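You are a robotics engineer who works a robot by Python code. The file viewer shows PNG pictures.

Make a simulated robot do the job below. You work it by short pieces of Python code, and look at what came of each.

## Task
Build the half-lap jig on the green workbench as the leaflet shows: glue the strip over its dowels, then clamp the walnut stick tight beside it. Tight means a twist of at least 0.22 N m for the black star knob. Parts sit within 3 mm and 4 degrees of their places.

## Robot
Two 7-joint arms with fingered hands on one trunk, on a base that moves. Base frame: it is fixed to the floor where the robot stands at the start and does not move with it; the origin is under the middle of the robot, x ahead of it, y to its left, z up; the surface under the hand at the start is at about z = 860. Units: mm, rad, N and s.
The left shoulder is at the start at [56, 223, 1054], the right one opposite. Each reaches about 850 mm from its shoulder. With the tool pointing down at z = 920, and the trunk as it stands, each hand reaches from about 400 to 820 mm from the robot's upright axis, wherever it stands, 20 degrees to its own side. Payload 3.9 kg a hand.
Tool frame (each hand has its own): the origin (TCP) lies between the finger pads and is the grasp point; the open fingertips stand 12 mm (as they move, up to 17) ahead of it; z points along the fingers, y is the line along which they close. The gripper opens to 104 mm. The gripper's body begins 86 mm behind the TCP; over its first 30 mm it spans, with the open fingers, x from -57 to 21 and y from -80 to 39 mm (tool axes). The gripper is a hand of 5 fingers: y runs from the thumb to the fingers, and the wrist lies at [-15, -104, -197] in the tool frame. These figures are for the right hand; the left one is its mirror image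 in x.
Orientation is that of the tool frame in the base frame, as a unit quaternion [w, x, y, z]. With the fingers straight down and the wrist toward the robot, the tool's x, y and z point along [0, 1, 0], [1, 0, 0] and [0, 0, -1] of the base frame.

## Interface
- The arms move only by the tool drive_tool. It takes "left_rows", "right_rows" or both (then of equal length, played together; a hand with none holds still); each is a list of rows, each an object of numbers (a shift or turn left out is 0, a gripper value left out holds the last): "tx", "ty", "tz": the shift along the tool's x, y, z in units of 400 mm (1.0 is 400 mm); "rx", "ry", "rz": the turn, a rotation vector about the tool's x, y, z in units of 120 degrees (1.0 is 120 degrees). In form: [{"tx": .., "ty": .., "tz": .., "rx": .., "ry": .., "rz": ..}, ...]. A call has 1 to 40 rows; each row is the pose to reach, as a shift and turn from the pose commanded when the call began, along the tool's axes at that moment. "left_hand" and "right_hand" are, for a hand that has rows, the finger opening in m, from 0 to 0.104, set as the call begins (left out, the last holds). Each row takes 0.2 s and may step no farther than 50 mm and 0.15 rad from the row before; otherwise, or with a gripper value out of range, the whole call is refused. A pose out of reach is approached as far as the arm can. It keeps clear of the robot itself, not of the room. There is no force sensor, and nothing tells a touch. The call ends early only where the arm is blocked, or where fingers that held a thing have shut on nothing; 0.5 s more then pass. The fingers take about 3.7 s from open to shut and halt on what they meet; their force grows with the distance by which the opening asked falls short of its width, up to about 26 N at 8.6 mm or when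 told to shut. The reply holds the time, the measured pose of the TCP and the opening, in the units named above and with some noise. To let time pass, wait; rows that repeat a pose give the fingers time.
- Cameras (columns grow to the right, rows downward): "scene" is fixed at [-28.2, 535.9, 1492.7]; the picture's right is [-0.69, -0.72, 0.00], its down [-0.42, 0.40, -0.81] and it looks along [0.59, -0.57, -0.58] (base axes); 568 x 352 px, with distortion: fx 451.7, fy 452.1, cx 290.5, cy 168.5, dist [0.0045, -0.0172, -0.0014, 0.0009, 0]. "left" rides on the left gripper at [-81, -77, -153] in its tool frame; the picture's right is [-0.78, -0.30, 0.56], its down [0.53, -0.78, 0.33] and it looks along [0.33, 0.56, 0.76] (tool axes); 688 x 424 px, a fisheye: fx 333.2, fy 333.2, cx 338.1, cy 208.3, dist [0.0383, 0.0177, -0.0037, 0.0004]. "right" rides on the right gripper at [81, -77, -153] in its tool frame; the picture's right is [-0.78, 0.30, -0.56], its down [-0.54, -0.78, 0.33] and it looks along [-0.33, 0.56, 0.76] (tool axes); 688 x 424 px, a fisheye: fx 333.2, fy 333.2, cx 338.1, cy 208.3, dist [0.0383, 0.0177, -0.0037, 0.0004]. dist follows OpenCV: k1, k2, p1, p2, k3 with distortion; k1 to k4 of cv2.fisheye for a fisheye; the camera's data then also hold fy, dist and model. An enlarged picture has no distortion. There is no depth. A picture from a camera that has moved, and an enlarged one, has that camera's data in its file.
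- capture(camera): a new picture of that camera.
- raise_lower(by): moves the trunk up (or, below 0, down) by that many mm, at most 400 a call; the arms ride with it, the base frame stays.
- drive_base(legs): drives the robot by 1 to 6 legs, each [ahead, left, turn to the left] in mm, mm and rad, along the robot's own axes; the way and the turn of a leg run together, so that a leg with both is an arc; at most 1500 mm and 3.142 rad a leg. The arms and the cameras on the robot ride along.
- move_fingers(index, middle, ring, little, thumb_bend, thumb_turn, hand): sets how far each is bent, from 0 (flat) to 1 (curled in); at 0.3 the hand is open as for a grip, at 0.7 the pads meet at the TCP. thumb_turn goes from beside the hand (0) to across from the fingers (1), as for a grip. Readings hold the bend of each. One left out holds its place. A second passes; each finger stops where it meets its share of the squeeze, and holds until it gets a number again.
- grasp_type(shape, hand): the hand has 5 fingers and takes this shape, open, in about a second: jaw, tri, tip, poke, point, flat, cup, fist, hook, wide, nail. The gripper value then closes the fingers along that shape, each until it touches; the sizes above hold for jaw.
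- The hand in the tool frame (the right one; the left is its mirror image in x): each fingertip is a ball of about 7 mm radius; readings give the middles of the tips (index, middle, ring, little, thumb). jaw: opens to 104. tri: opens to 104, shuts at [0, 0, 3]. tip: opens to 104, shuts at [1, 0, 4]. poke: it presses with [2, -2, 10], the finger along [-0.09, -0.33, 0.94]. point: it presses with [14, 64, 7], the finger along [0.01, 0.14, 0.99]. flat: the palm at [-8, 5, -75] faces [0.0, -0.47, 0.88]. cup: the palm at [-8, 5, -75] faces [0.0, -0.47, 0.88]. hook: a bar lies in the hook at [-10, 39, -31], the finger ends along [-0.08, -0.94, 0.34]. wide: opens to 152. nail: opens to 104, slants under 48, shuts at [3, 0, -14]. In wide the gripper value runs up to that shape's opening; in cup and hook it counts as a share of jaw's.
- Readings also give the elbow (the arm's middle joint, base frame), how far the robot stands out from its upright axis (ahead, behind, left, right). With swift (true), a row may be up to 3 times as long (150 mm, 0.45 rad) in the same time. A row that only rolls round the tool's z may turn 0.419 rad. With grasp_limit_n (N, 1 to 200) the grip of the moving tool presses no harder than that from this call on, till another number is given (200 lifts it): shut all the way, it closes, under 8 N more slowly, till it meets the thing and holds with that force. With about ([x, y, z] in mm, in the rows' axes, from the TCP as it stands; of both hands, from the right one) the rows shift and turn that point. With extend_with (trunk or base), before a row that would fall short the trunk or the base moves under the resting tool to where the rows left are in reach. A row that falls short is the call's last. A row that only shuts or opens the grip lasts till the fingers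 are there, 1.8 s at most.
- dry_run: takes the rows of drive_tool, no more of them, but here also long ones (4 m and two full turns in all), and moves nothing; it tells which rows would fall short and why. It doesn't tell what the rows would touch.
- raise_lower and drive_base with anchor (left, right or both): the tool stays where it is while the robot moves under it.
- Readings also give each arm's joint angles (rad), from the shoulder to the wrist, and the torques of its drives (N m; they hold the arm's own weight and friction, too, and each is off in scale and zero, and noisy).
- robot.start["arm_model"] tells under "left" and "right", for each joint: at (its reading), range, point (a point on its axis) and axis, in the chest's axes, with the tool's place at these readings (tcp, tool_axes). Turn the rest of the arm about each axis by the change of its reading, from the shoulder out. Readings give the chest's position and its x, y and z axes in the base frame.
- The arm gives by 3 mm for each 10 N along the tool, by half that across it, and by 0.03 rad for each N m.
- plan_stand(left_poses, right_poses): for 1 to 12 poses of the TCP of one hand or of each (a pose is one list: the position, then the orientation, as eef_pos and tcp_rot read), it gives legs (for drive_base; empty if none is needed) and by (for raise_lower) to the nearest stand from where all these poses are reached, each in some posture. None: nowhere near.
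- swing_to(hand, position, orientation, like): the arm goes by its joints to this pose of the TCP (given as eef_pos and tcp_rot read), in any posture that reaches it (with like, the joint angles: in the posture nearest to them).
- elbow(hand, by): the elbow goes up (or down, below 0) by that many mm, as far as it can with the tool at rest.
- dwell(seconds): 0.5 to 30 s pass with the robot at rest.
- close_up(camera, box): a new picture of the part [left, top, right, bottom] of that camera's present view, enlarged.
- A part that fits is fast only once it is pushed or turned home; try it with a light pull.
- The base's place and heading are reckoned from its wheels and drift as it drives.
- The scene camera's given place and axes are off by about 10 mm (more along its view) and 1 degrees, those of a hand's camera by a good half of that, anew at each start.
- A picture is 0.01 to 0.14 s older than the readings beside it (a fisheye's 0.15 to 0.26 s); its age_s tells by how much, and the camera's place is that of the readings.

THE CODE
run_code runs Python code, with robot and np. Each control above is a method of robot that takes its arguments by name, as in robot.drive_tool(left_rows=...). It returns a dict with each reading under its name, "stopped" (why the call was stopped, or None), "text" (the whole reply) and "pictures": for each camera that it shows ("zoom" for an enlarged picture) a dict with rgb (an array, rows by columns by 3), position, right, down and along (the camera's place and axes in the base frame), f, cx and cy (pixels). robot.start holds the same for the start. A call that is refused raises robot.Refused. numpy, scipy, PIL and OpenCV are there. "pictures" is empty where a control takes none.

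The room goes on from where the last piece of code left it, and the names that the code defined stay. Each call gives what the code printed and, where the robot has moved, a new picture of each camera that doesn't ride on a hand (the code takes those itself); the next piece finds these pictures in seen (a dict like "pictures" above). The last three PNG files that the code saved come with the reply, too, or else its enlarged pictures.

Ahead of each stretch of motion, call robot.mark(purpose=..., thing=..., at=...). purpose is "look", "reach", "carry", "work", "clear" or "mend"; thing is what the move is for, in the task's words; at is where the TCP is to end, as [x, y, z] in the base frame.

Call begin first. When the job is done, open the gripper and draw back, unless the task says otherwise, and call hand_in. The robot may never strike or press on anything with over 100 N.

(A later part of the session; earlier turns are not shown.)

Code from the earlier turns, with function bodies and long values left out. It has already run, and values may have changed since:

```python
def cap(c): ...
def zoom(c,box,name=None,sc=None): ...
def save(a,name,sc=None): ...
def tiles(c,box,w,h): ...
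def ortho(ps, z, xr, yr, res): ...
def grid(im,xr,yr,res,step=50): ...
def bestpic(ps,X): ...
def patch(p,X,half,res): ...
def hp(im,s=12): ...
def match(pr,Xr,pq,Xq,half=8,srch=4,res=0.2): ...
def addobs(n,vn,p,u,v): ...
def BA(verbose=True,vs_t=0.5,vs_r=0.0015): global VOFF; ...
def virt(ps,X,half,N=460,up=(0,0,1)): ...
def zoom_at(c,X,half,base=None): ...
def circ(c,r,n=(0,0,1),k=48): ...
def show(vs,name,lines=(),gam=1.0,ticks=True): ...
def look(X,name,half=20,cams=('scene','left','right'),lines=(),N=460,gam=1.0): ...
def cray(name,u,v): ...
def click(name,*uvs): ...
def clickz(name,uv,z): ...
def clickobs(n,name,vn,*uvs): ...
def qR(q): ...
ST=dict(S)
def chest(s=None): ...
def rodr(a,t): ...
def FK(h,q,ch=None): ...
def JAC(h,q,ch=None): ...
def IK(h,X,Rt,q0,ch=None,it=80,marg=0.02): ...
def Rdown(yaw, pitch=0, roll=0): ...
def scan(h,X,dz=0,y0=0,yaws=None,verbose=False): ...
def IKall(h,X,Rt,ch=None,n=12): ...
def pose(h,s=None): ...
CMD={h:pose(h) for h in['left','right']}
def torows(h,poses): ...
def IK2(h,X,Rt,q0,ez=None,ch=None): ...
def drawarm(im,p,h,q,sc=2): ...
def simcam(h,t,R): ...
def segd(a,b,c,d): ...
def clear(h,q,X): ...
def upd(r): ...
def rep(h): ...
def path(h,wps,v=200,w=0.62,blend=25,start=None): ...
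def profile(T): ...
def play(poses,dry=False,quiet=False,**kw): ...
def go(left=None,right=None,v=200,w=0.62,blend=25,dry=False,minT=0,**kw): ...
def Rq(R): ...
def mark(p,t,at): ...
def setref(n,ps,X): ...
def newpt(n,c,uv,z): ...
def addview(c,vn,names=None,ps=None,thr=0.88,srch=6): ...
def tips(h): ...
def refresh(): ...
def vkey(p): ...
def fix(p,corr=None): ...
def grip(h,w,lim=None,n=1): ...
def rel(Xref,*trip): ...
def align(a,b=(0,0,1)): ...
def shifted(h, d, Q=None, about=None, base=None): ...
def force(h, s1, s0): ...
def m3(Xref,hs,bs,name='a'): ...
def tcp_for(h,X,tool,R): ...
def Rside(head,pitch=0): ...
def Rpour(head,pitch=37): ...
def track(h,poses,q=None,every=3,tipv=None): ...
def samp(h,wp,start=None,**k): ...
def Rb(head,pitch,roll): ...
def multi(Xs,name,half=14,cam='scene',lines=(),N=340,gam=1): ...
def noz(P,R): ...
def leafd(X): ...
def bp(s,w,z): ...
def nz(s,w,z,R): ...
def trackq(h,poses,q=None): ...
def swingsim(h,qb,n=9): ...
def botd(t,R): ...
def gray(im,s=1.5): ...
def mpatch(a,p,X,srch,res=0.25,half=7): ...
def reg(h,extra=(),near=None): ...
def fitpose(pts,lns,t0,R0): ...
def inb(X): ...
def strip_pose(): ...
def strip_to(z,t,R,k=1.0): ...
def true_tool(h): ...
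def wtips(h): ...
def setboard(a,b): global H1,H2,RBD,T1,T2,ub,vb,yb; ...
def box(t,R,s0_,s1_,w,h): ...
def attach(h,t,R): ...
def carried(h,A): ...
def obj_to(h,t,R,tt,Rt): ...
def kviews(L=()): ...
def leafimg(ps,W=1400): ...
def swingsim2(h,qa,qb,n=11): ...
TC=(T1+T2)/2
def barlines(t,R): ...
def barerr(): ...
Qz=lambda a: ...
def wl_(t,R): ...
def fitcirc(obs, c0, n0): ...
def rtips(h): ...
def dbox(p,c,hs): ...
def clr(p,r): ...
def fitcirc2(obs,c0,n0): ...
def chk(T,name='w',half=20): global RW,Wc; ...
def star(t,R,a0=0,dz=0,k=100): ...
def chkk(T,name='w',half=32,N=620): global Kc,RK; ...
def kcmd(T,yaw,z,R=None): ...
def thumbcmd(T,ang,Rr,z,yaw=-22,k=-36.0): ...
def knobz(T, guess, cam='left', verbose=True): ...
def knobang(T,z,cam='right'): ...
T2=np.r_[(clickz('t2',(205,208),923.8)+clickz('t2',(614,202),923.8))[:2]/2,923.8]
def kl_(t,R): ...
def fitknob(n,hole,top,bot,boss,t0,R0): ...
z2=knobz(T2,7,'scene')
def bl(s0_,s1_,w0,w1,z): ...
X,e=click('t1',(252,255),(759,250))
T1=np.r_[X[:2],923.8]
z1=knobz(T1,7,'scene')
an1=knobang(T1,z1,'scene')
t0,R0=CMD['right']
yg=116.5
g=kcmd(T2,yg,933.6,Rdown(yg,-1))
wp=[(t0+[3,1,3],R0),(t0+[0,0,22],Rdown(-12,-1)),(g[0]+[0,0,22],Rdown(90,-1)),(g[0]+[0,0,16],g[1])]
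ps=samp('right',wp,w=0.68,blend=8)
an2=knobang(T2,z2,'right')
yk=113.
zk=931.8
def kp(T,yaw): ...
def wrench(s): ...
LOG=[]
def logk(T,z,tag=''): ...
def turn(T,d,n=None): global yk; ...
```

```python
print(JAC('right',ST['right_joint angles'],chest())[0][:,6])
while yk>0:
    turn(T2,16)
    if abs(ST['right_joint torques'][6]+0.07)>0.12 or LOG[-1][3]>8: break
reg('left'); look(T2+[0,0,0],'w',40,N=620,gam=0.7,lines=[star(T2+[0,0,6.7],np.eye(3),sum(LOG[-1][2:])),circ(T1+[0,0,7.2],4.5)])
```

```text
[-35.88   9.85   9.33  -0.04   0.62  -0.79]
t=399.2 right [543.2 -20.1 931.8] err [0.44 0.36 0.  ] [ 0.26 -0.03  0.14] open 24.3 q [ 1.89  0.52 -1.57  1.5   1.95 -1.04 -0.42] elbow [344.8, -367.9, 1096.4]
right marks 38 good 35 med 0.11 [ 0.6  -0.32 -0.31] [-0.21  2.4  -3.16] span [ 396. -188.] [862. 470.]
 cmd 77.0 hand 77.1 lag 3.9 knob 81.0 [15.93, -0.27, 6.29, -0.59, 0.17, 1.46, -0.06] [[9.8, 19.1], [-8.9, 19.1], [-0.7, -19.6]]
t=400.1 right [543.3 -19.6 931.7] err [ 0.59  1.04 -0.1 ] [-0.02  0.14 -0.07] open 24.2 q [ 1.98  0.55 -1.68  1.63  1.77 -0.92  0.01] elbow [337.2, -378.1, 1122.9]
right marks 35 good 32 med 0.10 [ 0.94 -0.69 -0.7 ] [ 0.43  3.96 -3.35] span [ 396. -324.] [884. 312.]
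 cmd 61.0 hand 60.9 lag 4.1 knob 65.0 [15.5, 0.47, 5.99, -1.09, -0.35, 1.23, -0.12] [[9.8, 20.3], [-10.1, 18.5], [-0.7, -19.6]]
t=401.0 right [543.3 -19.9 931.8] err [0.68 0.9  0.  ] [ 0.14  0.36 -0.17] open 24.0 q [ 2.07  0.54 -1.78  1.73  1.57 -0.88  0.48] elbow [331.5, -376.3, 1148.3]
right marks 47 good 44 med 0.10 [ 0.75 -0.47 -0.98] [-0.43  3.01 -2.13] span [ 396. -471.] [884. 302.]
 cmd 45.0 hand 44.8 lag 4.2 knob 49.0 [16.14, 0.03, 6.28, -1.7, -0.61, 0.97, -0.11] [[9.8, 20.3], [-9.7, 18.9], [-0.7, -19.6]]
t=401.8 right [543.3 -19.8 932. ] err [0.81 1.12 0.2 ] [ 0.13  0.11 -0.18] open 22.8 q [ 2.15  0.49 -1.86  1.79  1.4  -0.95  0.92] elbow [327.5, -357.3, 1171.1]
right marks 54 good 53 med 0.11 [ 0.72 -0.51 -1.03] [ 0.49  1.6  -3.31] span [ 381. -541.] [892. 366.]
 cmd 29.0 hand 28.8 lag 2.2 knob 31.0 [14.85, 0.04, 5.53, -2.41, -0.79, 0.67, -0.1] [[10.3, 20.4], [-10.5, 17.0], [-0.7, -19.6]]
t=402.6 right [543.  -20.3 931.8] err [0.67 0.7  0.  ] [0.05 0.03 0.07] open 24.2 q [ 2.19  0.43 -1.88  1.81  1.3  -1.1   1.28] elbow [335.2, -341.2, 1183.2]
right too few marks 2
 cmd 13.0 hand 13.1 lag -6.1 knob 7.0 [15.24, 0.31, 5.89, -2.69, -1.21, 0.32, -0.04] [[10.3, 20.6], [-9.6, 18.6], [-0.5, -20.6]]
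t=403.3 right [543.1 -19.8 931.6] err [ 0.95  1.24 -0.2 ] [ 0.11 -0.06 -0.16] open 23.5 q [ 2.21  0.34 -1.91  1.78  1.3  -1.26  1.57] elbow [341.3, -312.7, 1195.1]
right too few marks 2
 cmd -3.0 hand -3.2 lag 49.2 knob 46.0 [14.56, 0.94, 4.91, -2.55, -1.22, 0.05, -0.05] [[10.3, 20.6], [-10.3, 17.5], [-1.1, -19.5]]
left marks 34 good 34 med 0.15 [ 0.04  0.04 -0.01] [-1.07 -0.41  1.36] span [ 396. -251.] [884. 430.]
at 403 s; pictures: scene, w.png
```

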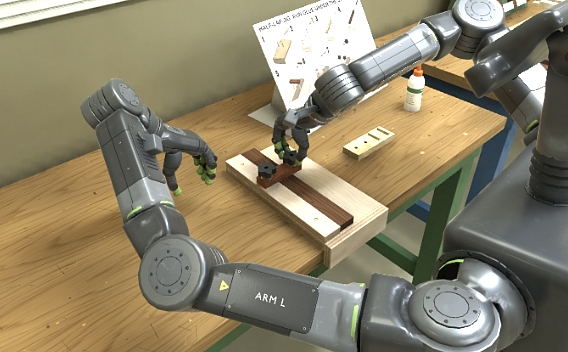

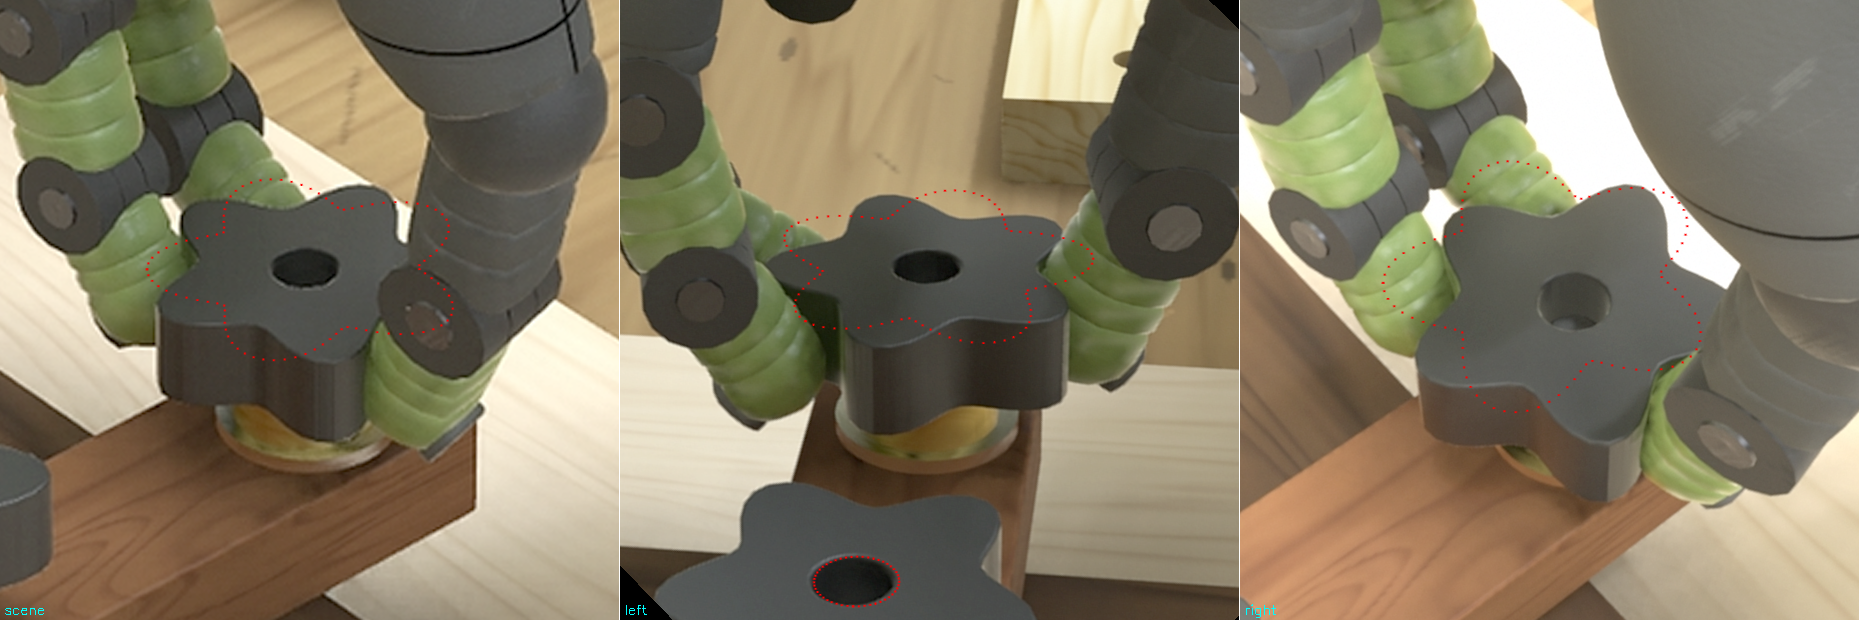

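```python
X,e=click('w',(305,268),(926,267)); print(X-T2,e)
def turn(T,d,n=None):
    global yk
    n=n or int(np.ceil(d/8)); play({'right':[kp(T,yk-d*(i+1)/n) for i in range(n)]},quiet=True); yk-=d
    t,R=pose('right'); yaw=np.degrees(np.arctan2(R[1,1],R[0,1])); LOG.append((dict(ST),yk,yaw,0))
    print('t %.1f cmd %.1f hand %.1f'%(ST['time_s'],yk,yaw),(t-CMD['right'][0]).round(1),ST['right_joint torques'],np.array(ST['right_fingertips'])[[0,1,4],:2].tolist())
    return ST['right_joint torques'][6]
while yk>-40:
    if turn(T2,15)>0.06: break
reg('left'); look(TC+[0,0,-8],'w',62,('scene','left'),N=800,gam=0.7,lines=[circ(T2+[0,0,6.7],4.5),circ(T1+[0,0,7.2],4.5)])
```

```text
[0.49 0.42 6.57] [0.008207578946837874, 0.008207578946789003]
t 404.1 cmd -18.0 hand -18.1 [1.  1.1 0. ] [15.93, 1.34, 4.89, -3.05, -1.54, -0.05, 0.03] [[10.3, 20.6], [-10.0, 18.6], [-1.1, -19.5]]
t 405.0 cmd -33.0 hand -32.9 [1.1 1.4 0. ] [15.06, 2.1, 4.49, -2.65, -1.32, -0.36, -0.01] [[9.9, 19.2], [-10.0, 17.9], [-2.1, -19.3]]
t 405.9 cmd -48.0 hand -48.1 [-0.4  1.   0.8] [15.8, 1.32, 4.64, -1.45, -0.57, -0.39, -0.13] [[10.2, 20.1], [-10.2, 19.1], [-1.3, -18.7]]
left marks 30 good 29 med 0.13 [ 0.07  0.04 -0.03] [-0.75  0.33  1.39] span [ 396. -238.] [884. 410.]
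at 406 s; pictures: scene, w.png
```

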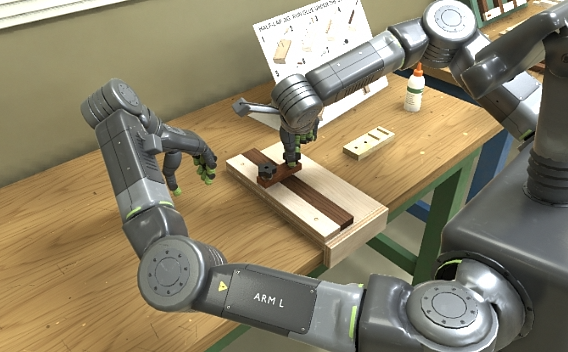

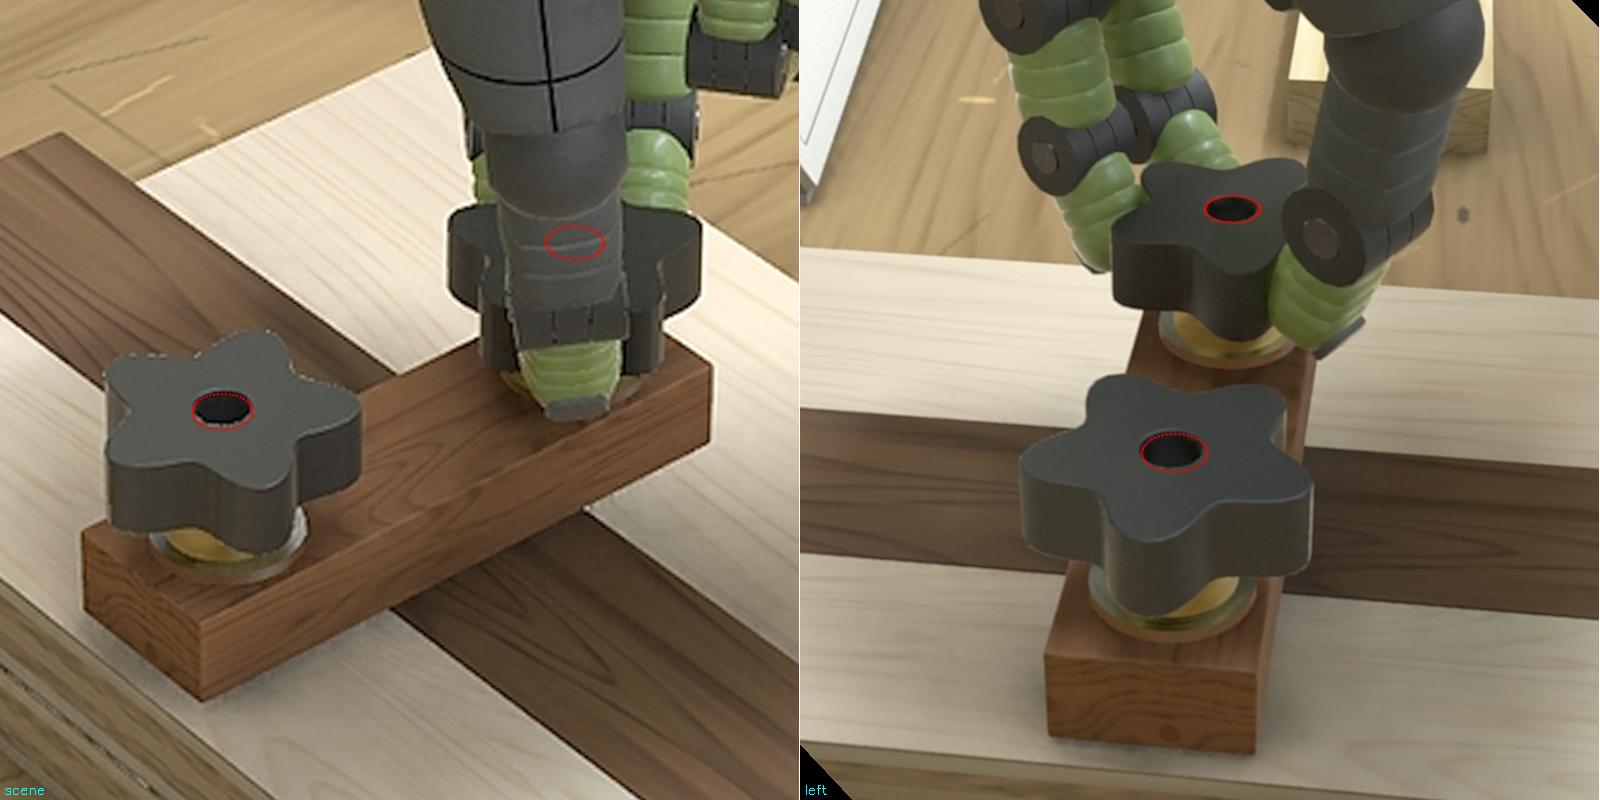

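```python
print(knobz(T2,6.4),knobang(T2,6.4,'left'))
def shift_knob(T,yaw,left=None):
    global yk
    t0,R0=CMD['right']; g=kp(T,yaw); y0=yk
    wp=[(t0+[0,0,19],R0),(g[0]+[0,0,21],Rdown(yaw-8,-1)),(g[0]+[0,0,16],g[1])]
    go(right=wp,left=left,w=0.68,blend=8); yk=yaw
sG=dict(ST)
grip('right',0.046); print(ST['right_joint torques']); Jt,_=wrench(ST); dt=np.array(sG['right_joint torques'])-ST['right_joint torques']; print(dt)
reg('left'); an2=knobang(T2,6.4,'left'); print(an2)
mark('reach','star knob',kp(T1,85.5)[0])
shift_knob(T1,85.5,left=[(np.array([590,255,952.]),Rdown(-95))])
reg('right');reg('left'); an1=knobang(T1,7.2,'right'); print(an1,((wtips('right')-T1-[0,0,7.2])@Qz(yk))[[0,1,4]])
look(T1+[0,0,12],'w',48,N=620,gam=0.75,lines=[star(T1+[0,0,7.2],np.eye(3),an1)]+[x for x in wtips('right')])
```

```text
knob top 6.62 miss 0.30 axes [4.1 8.4]
6.616831723077894 26
t=407.7 right [540.9 -21.  931.6] err [-0.78 -0.13 -0.2 ] [-0.18  0.19  0.09] open 45.3 q [ 2.22  0.07 -1.94  1.5   1.53 -1.68  2.15] elbow [352.3, -230.9, 1195.7]
[[9.6, 29.8, 4.5], [-9.2, 30.5, 4.1], [-25.4, -7.2, -54.9], [-36.0, -8.8, -62.1], [0.2, -31.0, 3.3]] [0.52, 0.52, 0.95, 0.96, 0.53, 1.0]
[13.66, 1.72, 3.53, -1.6, -0.71, -0.1, -0.04]
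[ 2.14 -0.4   1.11  0.15  0.14 -0.29 -0.09]
left marks 31 good 29 med 0.13 [ 0.07  0.06 -0.02] [-1.08 -0.05  1.58] span [ 396. -251.] [884. 410.]
28
t=412.8 left [588.5 254.8 952.8] err [-1.5 -0.2  0.8] [ 0.11 -0.12  0.19] open 46.3 q [ 1.6   0.6  -0.83  0.97  1.73 -1.86 -1.2 ] elbow [336.5, 392.9, 1027.6]
t=412.8 right [547.2  50.9 947.1] err [ 0.57  1.08 -0.7 ] [0.04 0.15 0.03] open 45.3 q [ 1.87  0.3  -1.49  1.29  1.98 -1.14 -0.53] elbow [372.8, -298.9, 1099.7]
right marks 43 good 41 med 0.12 [ 0.07 -0.    0.03] [-3.49  1.53 -2.96] span [ 396. -173.] [887. 470.]
left marks 28 good 26 med 0.13 [ 0.06 -0.    0.04] [ 0.45  1.87 -0.35] span [ 396. -188.] [884. 410.]
11 [[ 29.55  11.66   6.97]
 [ 30.26  -7.14   7.32]
 [-31.25   2.21   6.99]]
at 413 s; pictures: scene, w.png
```

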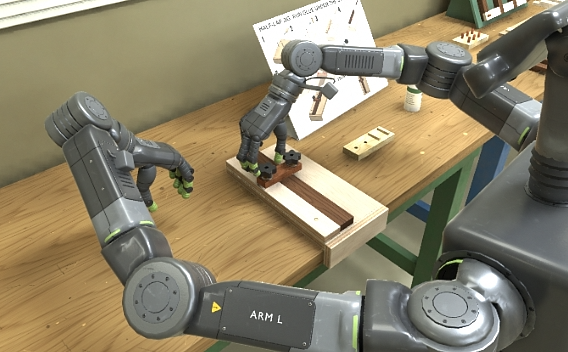

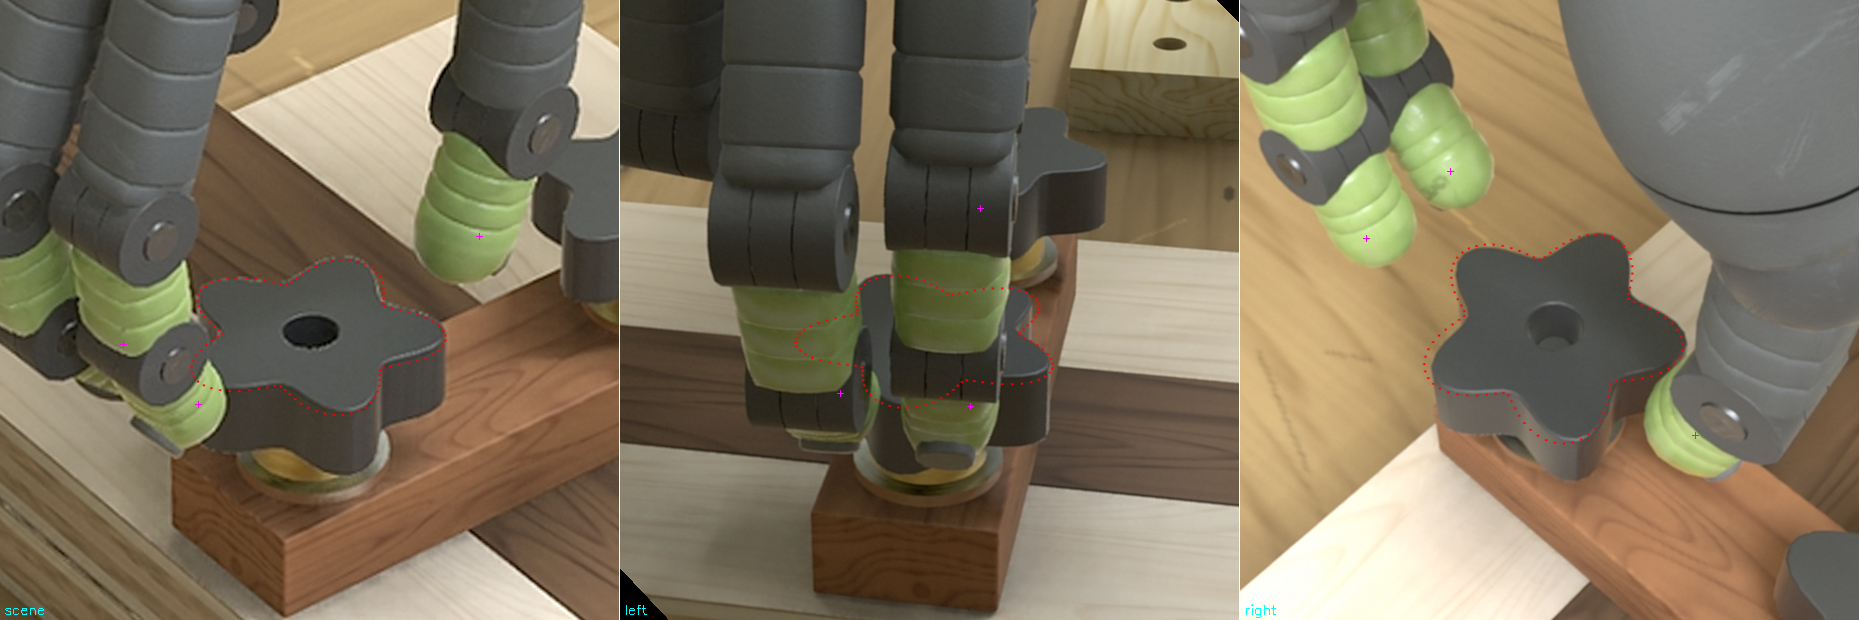

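```python
T1=np.array([548.05,48.0,923.8]); yk=84.
go(right=[kp(T1,yk)],v=50,right_hand=0.042); print(ST['right_joint torques'])
grip('right',0.0,22); print(ST['right_joint torques'])
mark('work','star knob',CMD['right'][0])
while yk>-35:
    if turn(T1,16)>0.06: break
reg('left'); print(knobang(T1,7,'left'),knobang(T1,7,'scene'),yk%72)
look(TC+[0,0,-8],'w',62,('scene','left'),N=800,gam=0.7,lines=[circ(T2+[0,0,6.7],4.5),circ(T1+[0,0,7.2],4.5)])
```

```text
t=413.8 right [546.3  49.3 930.2] err [-0.6  -0.33 -1.6 ] [-0.3   0.18  0.16] open 41.2 q [ 1.84  0.31 -1.5   1.32  1.95 -1.11 -0.51] elbow [371.7, -304.3, 1088.0]
[15.61, 0.2, 4.85, 0.67, 0.28, 0.75, -0.07]
t=415.6 right [547.3  48.3 930.4] err [ 0.4  -1.33 -1.4 ] [-0.3   0.18  0.16] open 24.8 q [ 1.84  0.31 -1.5   1.32  1.95 -1.11 -0.51] elbow [371.7, -304.3, 1088.0]
[[10.7, 17.9, 2.8], [-9.8, 19.5, 3.1], [-24.7, -6.9, -63.8], [-36.0, -8.6, -69.1], [0.8, -19.0, 1.5]] [0.61, 0.61, 1.0, 1.0, 0.6, 1.0]
[16.72, -0.85, 5.72, 0.75, 0.4, 1.24, -0.02]
t 416.4 cmd 68.0 hand 68.2 [ 0.1 -0.7 -1.2] [17.26, 0.12, 6.54, -0.22, 0.17, 1.52, -0.02] [[10.7, 17.9], [-9.8, 19.5], [0.3, -19.4]]
t 417.1 cmd 52.0 hand 52.1 [ 0.6 -1.  -1.4] [17.05, 0.51, 6.8, -1.98, -0.52, 1.4, -0.06] [[10.7, 17.9], [-9.8, 19.5], [0.3, -19.4]]
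t 417.9 cmd 36.0 hand 36.0 [ 0.9 -0.6 -1.4] [17.13, 0.78, 6.42, -2.82, -1.03, 1.04, 0.0] [[10.7, 17.9], [-9.8, 19.5], [0.3, -19.4]]
t 418.9 cmd 20.0 hand 20.0 [ 0.9 -0.3 -1.4] [16.57, 1.34, 5.85, -2.85, -1.1, 0.49, -0.07] [[10.7, 17.9], [-9.8, 19.5], [0.3, -19.4]]
t 419.7 cmd 4.0 hand 3.6 [ 0.3  1.6 -2.1] [16.72, 2.05, 5.32, -2.58, -1.43, 0.36, -0.03] [[10.7, 17.9], [-9.8, 19.5], [0.3, -19.4]]
t 420.5 cmd -12.0 hand -11.9 [ 0.3  1.5 -2.1] [16.54, 2.2, 4.65, -2.74, -1.21, -0.22, -0.03] [[9.4, 19.2], [-9.8, 19.5], [0.3, -19.4]]
t 421.3 cmd -28.0 hand -28.2 [ 1.2  1.1 -1.7] [15.62, 2.49, 4.49, -2.37, -0.93, -0.37, -0.11] [[9.4, 19.2], [-9.8, 19.5], [0.3, -19.4]]
t 422.1 cmd -44.0 hand -44.1 [ 1.3  1.1 -1.7] [16.09, 1.87, 4.53, -1.95, -0.96, -0.27, -0.04] [[9.4, 19.2], [-9.8, 19.5], [0.3, -19.4]]
left marks 22 good 20 med 0.17 [ 0.07  0.04 -0.02] [-0.56 -0.61  0.73] span [ 396. -250.] [884. 410.]
31 33 28.0
at 422 s; pictures: scene, w.png
```

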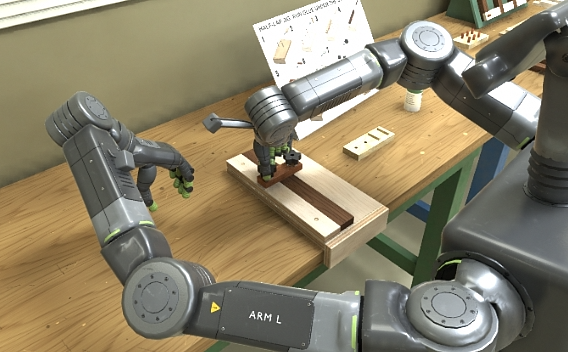

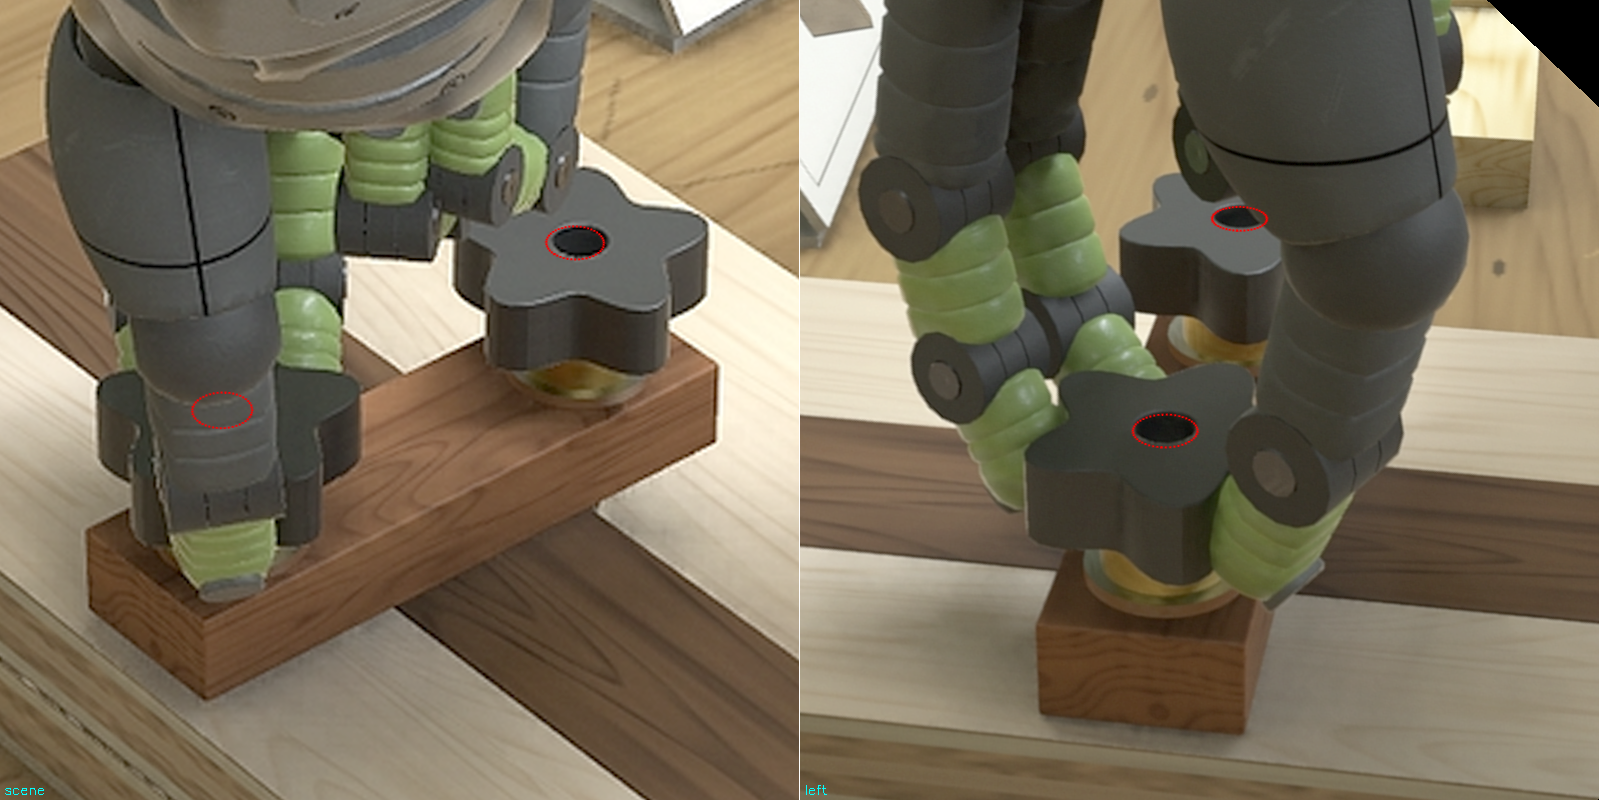

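```python
def rewind(T,yaw):
    global yk
    t0,R0=CMD['right']; g=kp(T,yaw); d=yaw-yk
    up=[(t0+[0,0,9],R0),(g[0]*0.5+t0*0.5+[0,0,19],Rdown(yk+6,0))]
    far=np.linalg.norm(g[0]-t0)>20
    if far: up=[(t0+[0,0,10],R0),(t0*0.9+g[0]*0.1+[0,0,20],Rdown(yk+5,0)),(t0*0.55+g[0]*0.45+[0,0,21],Rdown(yk+13,0)),(t0*0.2+g[0]*0.8+[0,0,21],Rdown(yk+21,0)),(g[0]+[0,0,20],Rdown(yk+29,0))]
    y1=yk+(29 if far else 6); n=int(np.ceil((yaw-y1)/18)); w=np.ones(n+1); w[0]=w[-1]=0.6
    ps=up+[(up[-1][0],Rdown(y1+(yaw-y1)*s,0)) for s in np.cumsum(w)/w.sum()]+[(g[0]+[0,0,16],g[1])]
    play({'right':ps}); yk=yaw
grip('right',0.046); print(ST['right_joint torques'])
reg('left'); an1=knobang(T1,6.9,'left'); print(an1)
X=clickz('w',(579,241),930.2); print(X-T2); dB=np.array([0.0,-0.8,0]); T1=T1+dB; T2=np.r_[X[:2],923.8]
mark('reach','star knob',kp(T1,an1+72)[0])
rewind(T1,an1+72.)
reg('right');reg('left'); print(knobang(T1,6.9,'right'),((wtips('right')-T1-[0,0,6.9])@Qz(yk))[[0,1,4]])
look(T1+[0,0,12],'w',48,N=620,gam=0.75,lines=[star(T1+[0,0,6.9],np.eye(3),an1),circ(T1+[0,0,6.9],4.5),circ(T2+[0,0,6.4],4.5)]+[x for x in wtips('right')])
```

```text
t=423.5 right [545.7  49.6 932.2] err [-0.15  0.49  0.4 ] [-0.12 -0.    0.05] open 46.1 q [ 2.12 -0.09 -1.82  1.31  1.44 -1.74  2.08] elbow [359.7, -174.0, 1169.6]
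[[9.3, 30.2, 3.8], [-9.2, 29.8, 3.7], [-24.6, -6.7, -55.1], [-36.4, -7.7, -62.1], [-0.3, -31.3, 3.0]] [0.52, 0.52, 0.95, 0.96, 0.52, 1.0]
[13.88, 1.54, 3.54, -1.3, -0.64, -0.09, -0.08]
left marks 19 good 18 med 0.14 [ 0.13  0.05 -0.06] [0.34 1.06 0.87] span [ 396. -184.] [884. 410.]
28
[ 0.11 -1.06  6.4 ]
t=426.3 right [547.7  47.9 947.5] err [ 0.82 -1.11 -0.3 ] [0.14 0.15 0.21] open 46.1 q [ 1.78  0.22 -1.33  1.13  1.99 -1.36 -0.83] elbow [382.4, -274.5, 1071.6]
right marks 47 good 45 med 0.12 [-0.26 -0.21  0.01] [-1.6  -0.87 -3.19] span [ 396. -173.] [892. 470.]
left marks 27 good 25 med 0.14 [ 0.15  0.03 -0.07] [0.59 1.31 0.55] span [ 396. -188.] [884. 410.]
28 [[ 29.1   10.73   9.72]
 [ 28.74  -7.77   9.74]
 [-32.39   0.99   9.57]]
at 426 s; pictures: scene, w.png
```

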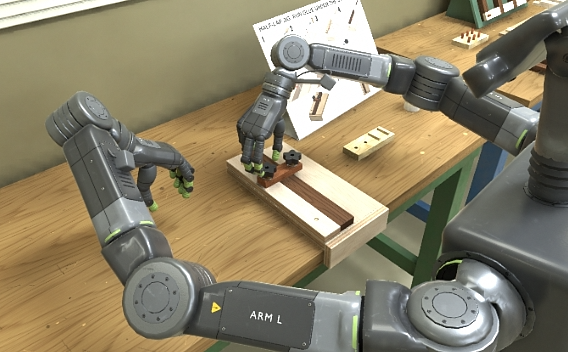

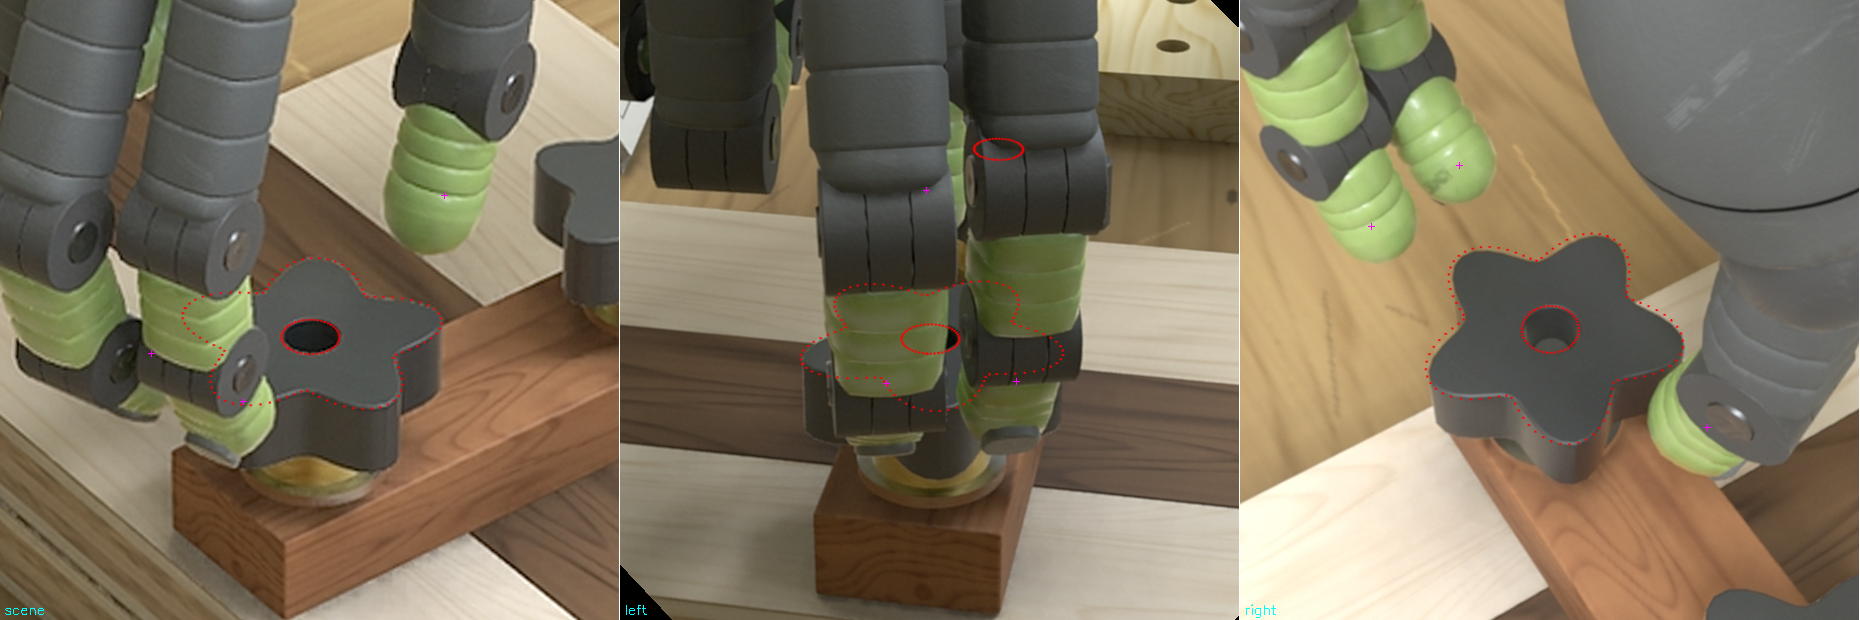

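```python
def kp(T,yaw): 
    t,R=kcmd(T,yaw,zk,Rdown(yaw,-1)); return t+(0.4 if T[1]>0 else -0.3)*Qz(yaw)@[1,0,0],R
go(right=[kp(T1,yk)],v=50,right_hand=0.042); print(ST['right_joint torques'])
grip('right',0.0,24); print(ST['right_joint torques'])
mark('work','star knob',CMD['right'][0])
while yk>-35:
    if turn(T1,16)>0.06: break
reg('left'); print(knobang(T1,6.6,'left'),knobang(T1,6.6,'scene'),yk%72)
look(TC+[0,0,-8],'w',62,('scene','left'),N=800,gam=0.7,lines=[circ(T2+[0,0,6.4],4.5),circ(T1+[0,0,6.6],4.5)])
```

```text
t=427.2 right [546.8  49.8 933. ] err [ 0.08 -0.1   1.2 ] [-0.08  0.02  0.1 ] open 40.9 q [ 1.76  0.22 -1.33  1.14  1.97 -1.34 -0.83] elbow [382.0, -276.1, 1063.4]
[15.86, -0.42, 4.39, 1.1, 0.49, 0.63, -0.07]
t=428.7 right [547.   47.6 931.6] err [ 0.28 -2.3  -0.2 ] [-0.2   0.01 -0.02] open 23.3 q [ 1.76  0.22 -1.33  1.14  1.97 -1.35 -0.83] elbow [382.0, -276.1, 1063.4]
[[9.7, 19.2, 3.9], [-9.8, 16.5, 3.0], [-24.1, -7.3, -60.8], [-35.4, -6.3, -67.7], [0.4, -19.8, 2.1]] [0.61, 0.63, 0.99, 1.0, 0.59, 1.0]
[15.82, -1.24, 4.74, 1.44, 0.85, 0.92, -0.08]
t 429.6 cmd 84.0 hand 84.2 [-0.1 -1.9 -0.2] [15.61, -1.6, 4.91, 0.8, 0.29, 1.35, -0.02] [[9.7, 19.2], [-9.8, 16.5], [-1.6, -19.8]]
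t 430.5 cmd 68.0 hand 68.0 [-0.4 -1.6 -0.3] [14.99, -0.81, 5.24, 0.7, 0.06, 1.54, -0.01] [[9.7, 19.2], [-9.8, 16.5], [-1.6, -19.8]]
t 431.3 cmd 52.0 hand 52.1 [-0.6 -1.5 -0.3] [14.86, -0.2, 4.99, -0.16, -0.43, 1.12, -0.05] [[9.7, 19.2], [-9.8, 16.5], [-1.6, -19.8]]
t 432.1 cmd 36.0 hand 36.0 [-0.7 -1.1 -0.3] [14.55, -0.29, 4.82, -0.81, -0.54, 0.74, -0.01] [[9.7, 19.2], [-9.8, 16.5], [-1.6, -19.8]]
t 433.0 cmd 20.0 hand 20.0 [-0.7 -0.8 -0.4] [13.74, 0.29, 4.96, -1.3, -0.74, 0.54, -0.04] [[9.7, 19.2], [-9.8, 16.5], [-1.6, -19.8]]
t 433.9 cmd 4.0 hand 3.8 [-0.6 -0.2 -0.4] [14.66, 0.58, 4.57, -1.16, -0.86, 0.47, -0.04] [[9.7, 19.2], [-9.8, 16.5], [-1.6, -19.8]]
t 434.6 cmd -12.0 hand -11.9 [-0.4  0.1 -0.5] [13.95, 0.55, 4.65, -1.24, -0.74, 0.35, -0.01] [[9.7, 19.2], [-9.8, 16.5], [-1.5, -19.7]]
t 435.3 cmd -28.0 hand -28.0 [-0.1  0.3 -0.5] [13.5, 1.45, 4.03, -1.2, -0.72, 0.02, -0.05] [[9.7, 19.2], [-9.8, 16.5], [-1.5, -19.7]]
t 436.0 cmd -44.0 hand -43.9 [-0.3 -0.1  0.8] [14.13, 1.49, 3.56, -0.82, -0.69, -0.18, -0.06] [[11.0, 19.3], [-9.2, 17.6], [-0.1, -18.9]]
left marks 20 good 19 med 0.12 [ 0.13  0.02 -0.03] [0.11 0.92 0.54] span [ 396. -250.] [884. 410.]
31 30 28.0
at 436 s; pictures: scene, w.png
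```

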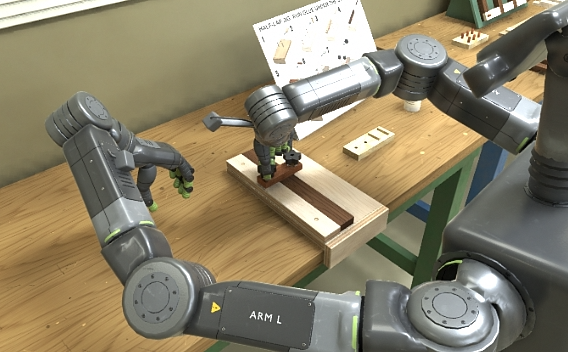

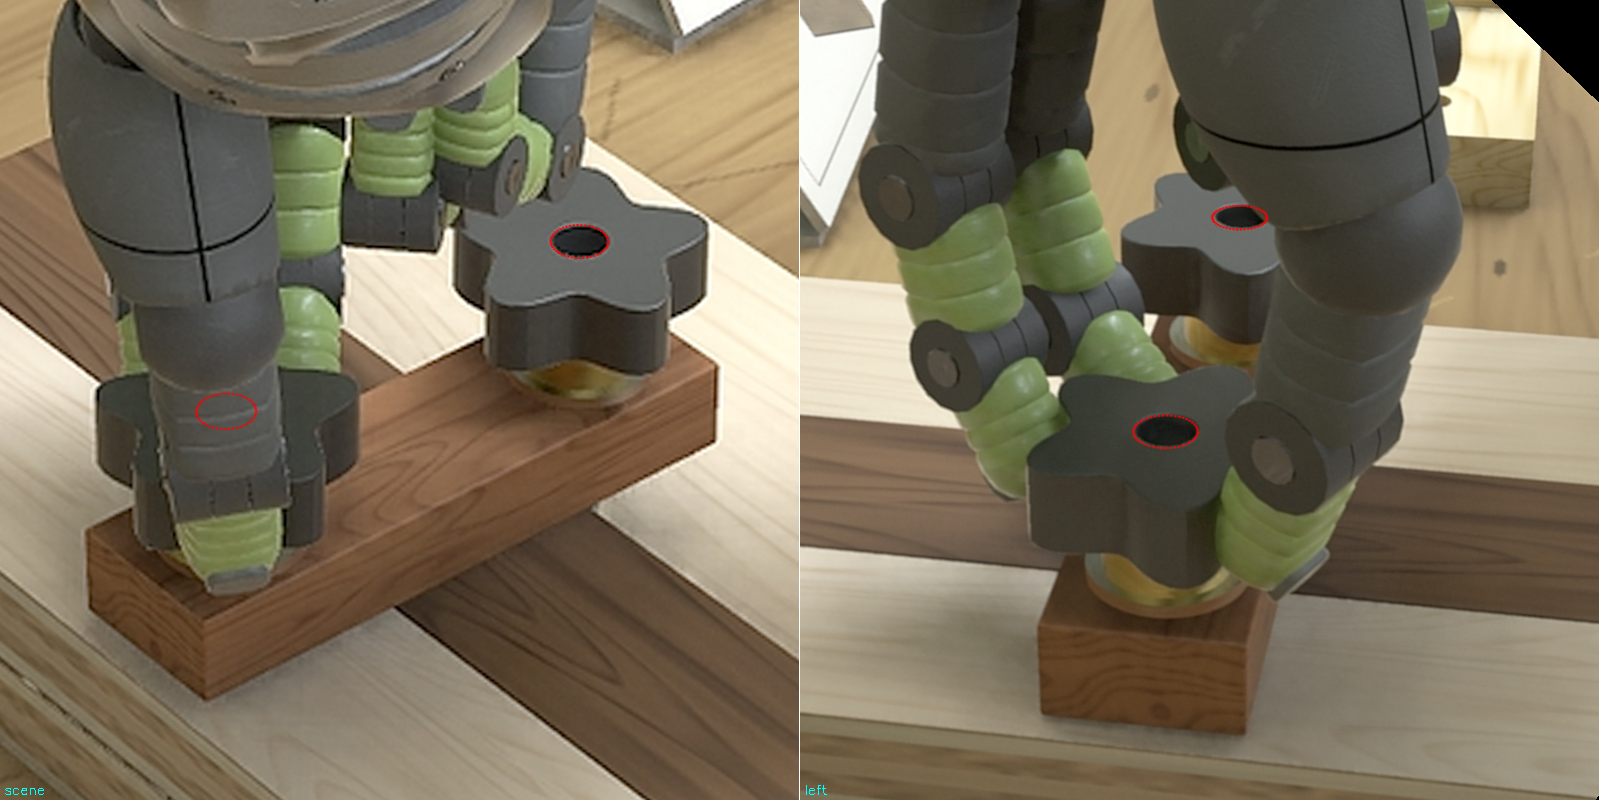

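```python
look(T1+[0,0,-17],'a',20,('scene','left'),N=800,gam=0.6,lines=[circ(T1-[0,0,15.3],12),circ(T1-[0,0,15.3],9.25)])
look(T2+[0,0,-17],'b',20,('scene','left'),N=800,gam=0.6,lines=[circ(T2-[0,0,15.3],12),circ(T2-[0,0,15.3],9.25)])
knobz(T1,6.4); knobz(T2,6.4,'scene')
```

```text
knob top 6.58 miss 0.21 axes [4.3 8.5]
knob top 6.21 miss 0.29 axes [4.9 8.7]
at 436 s; pictures: a.png, b.png
```

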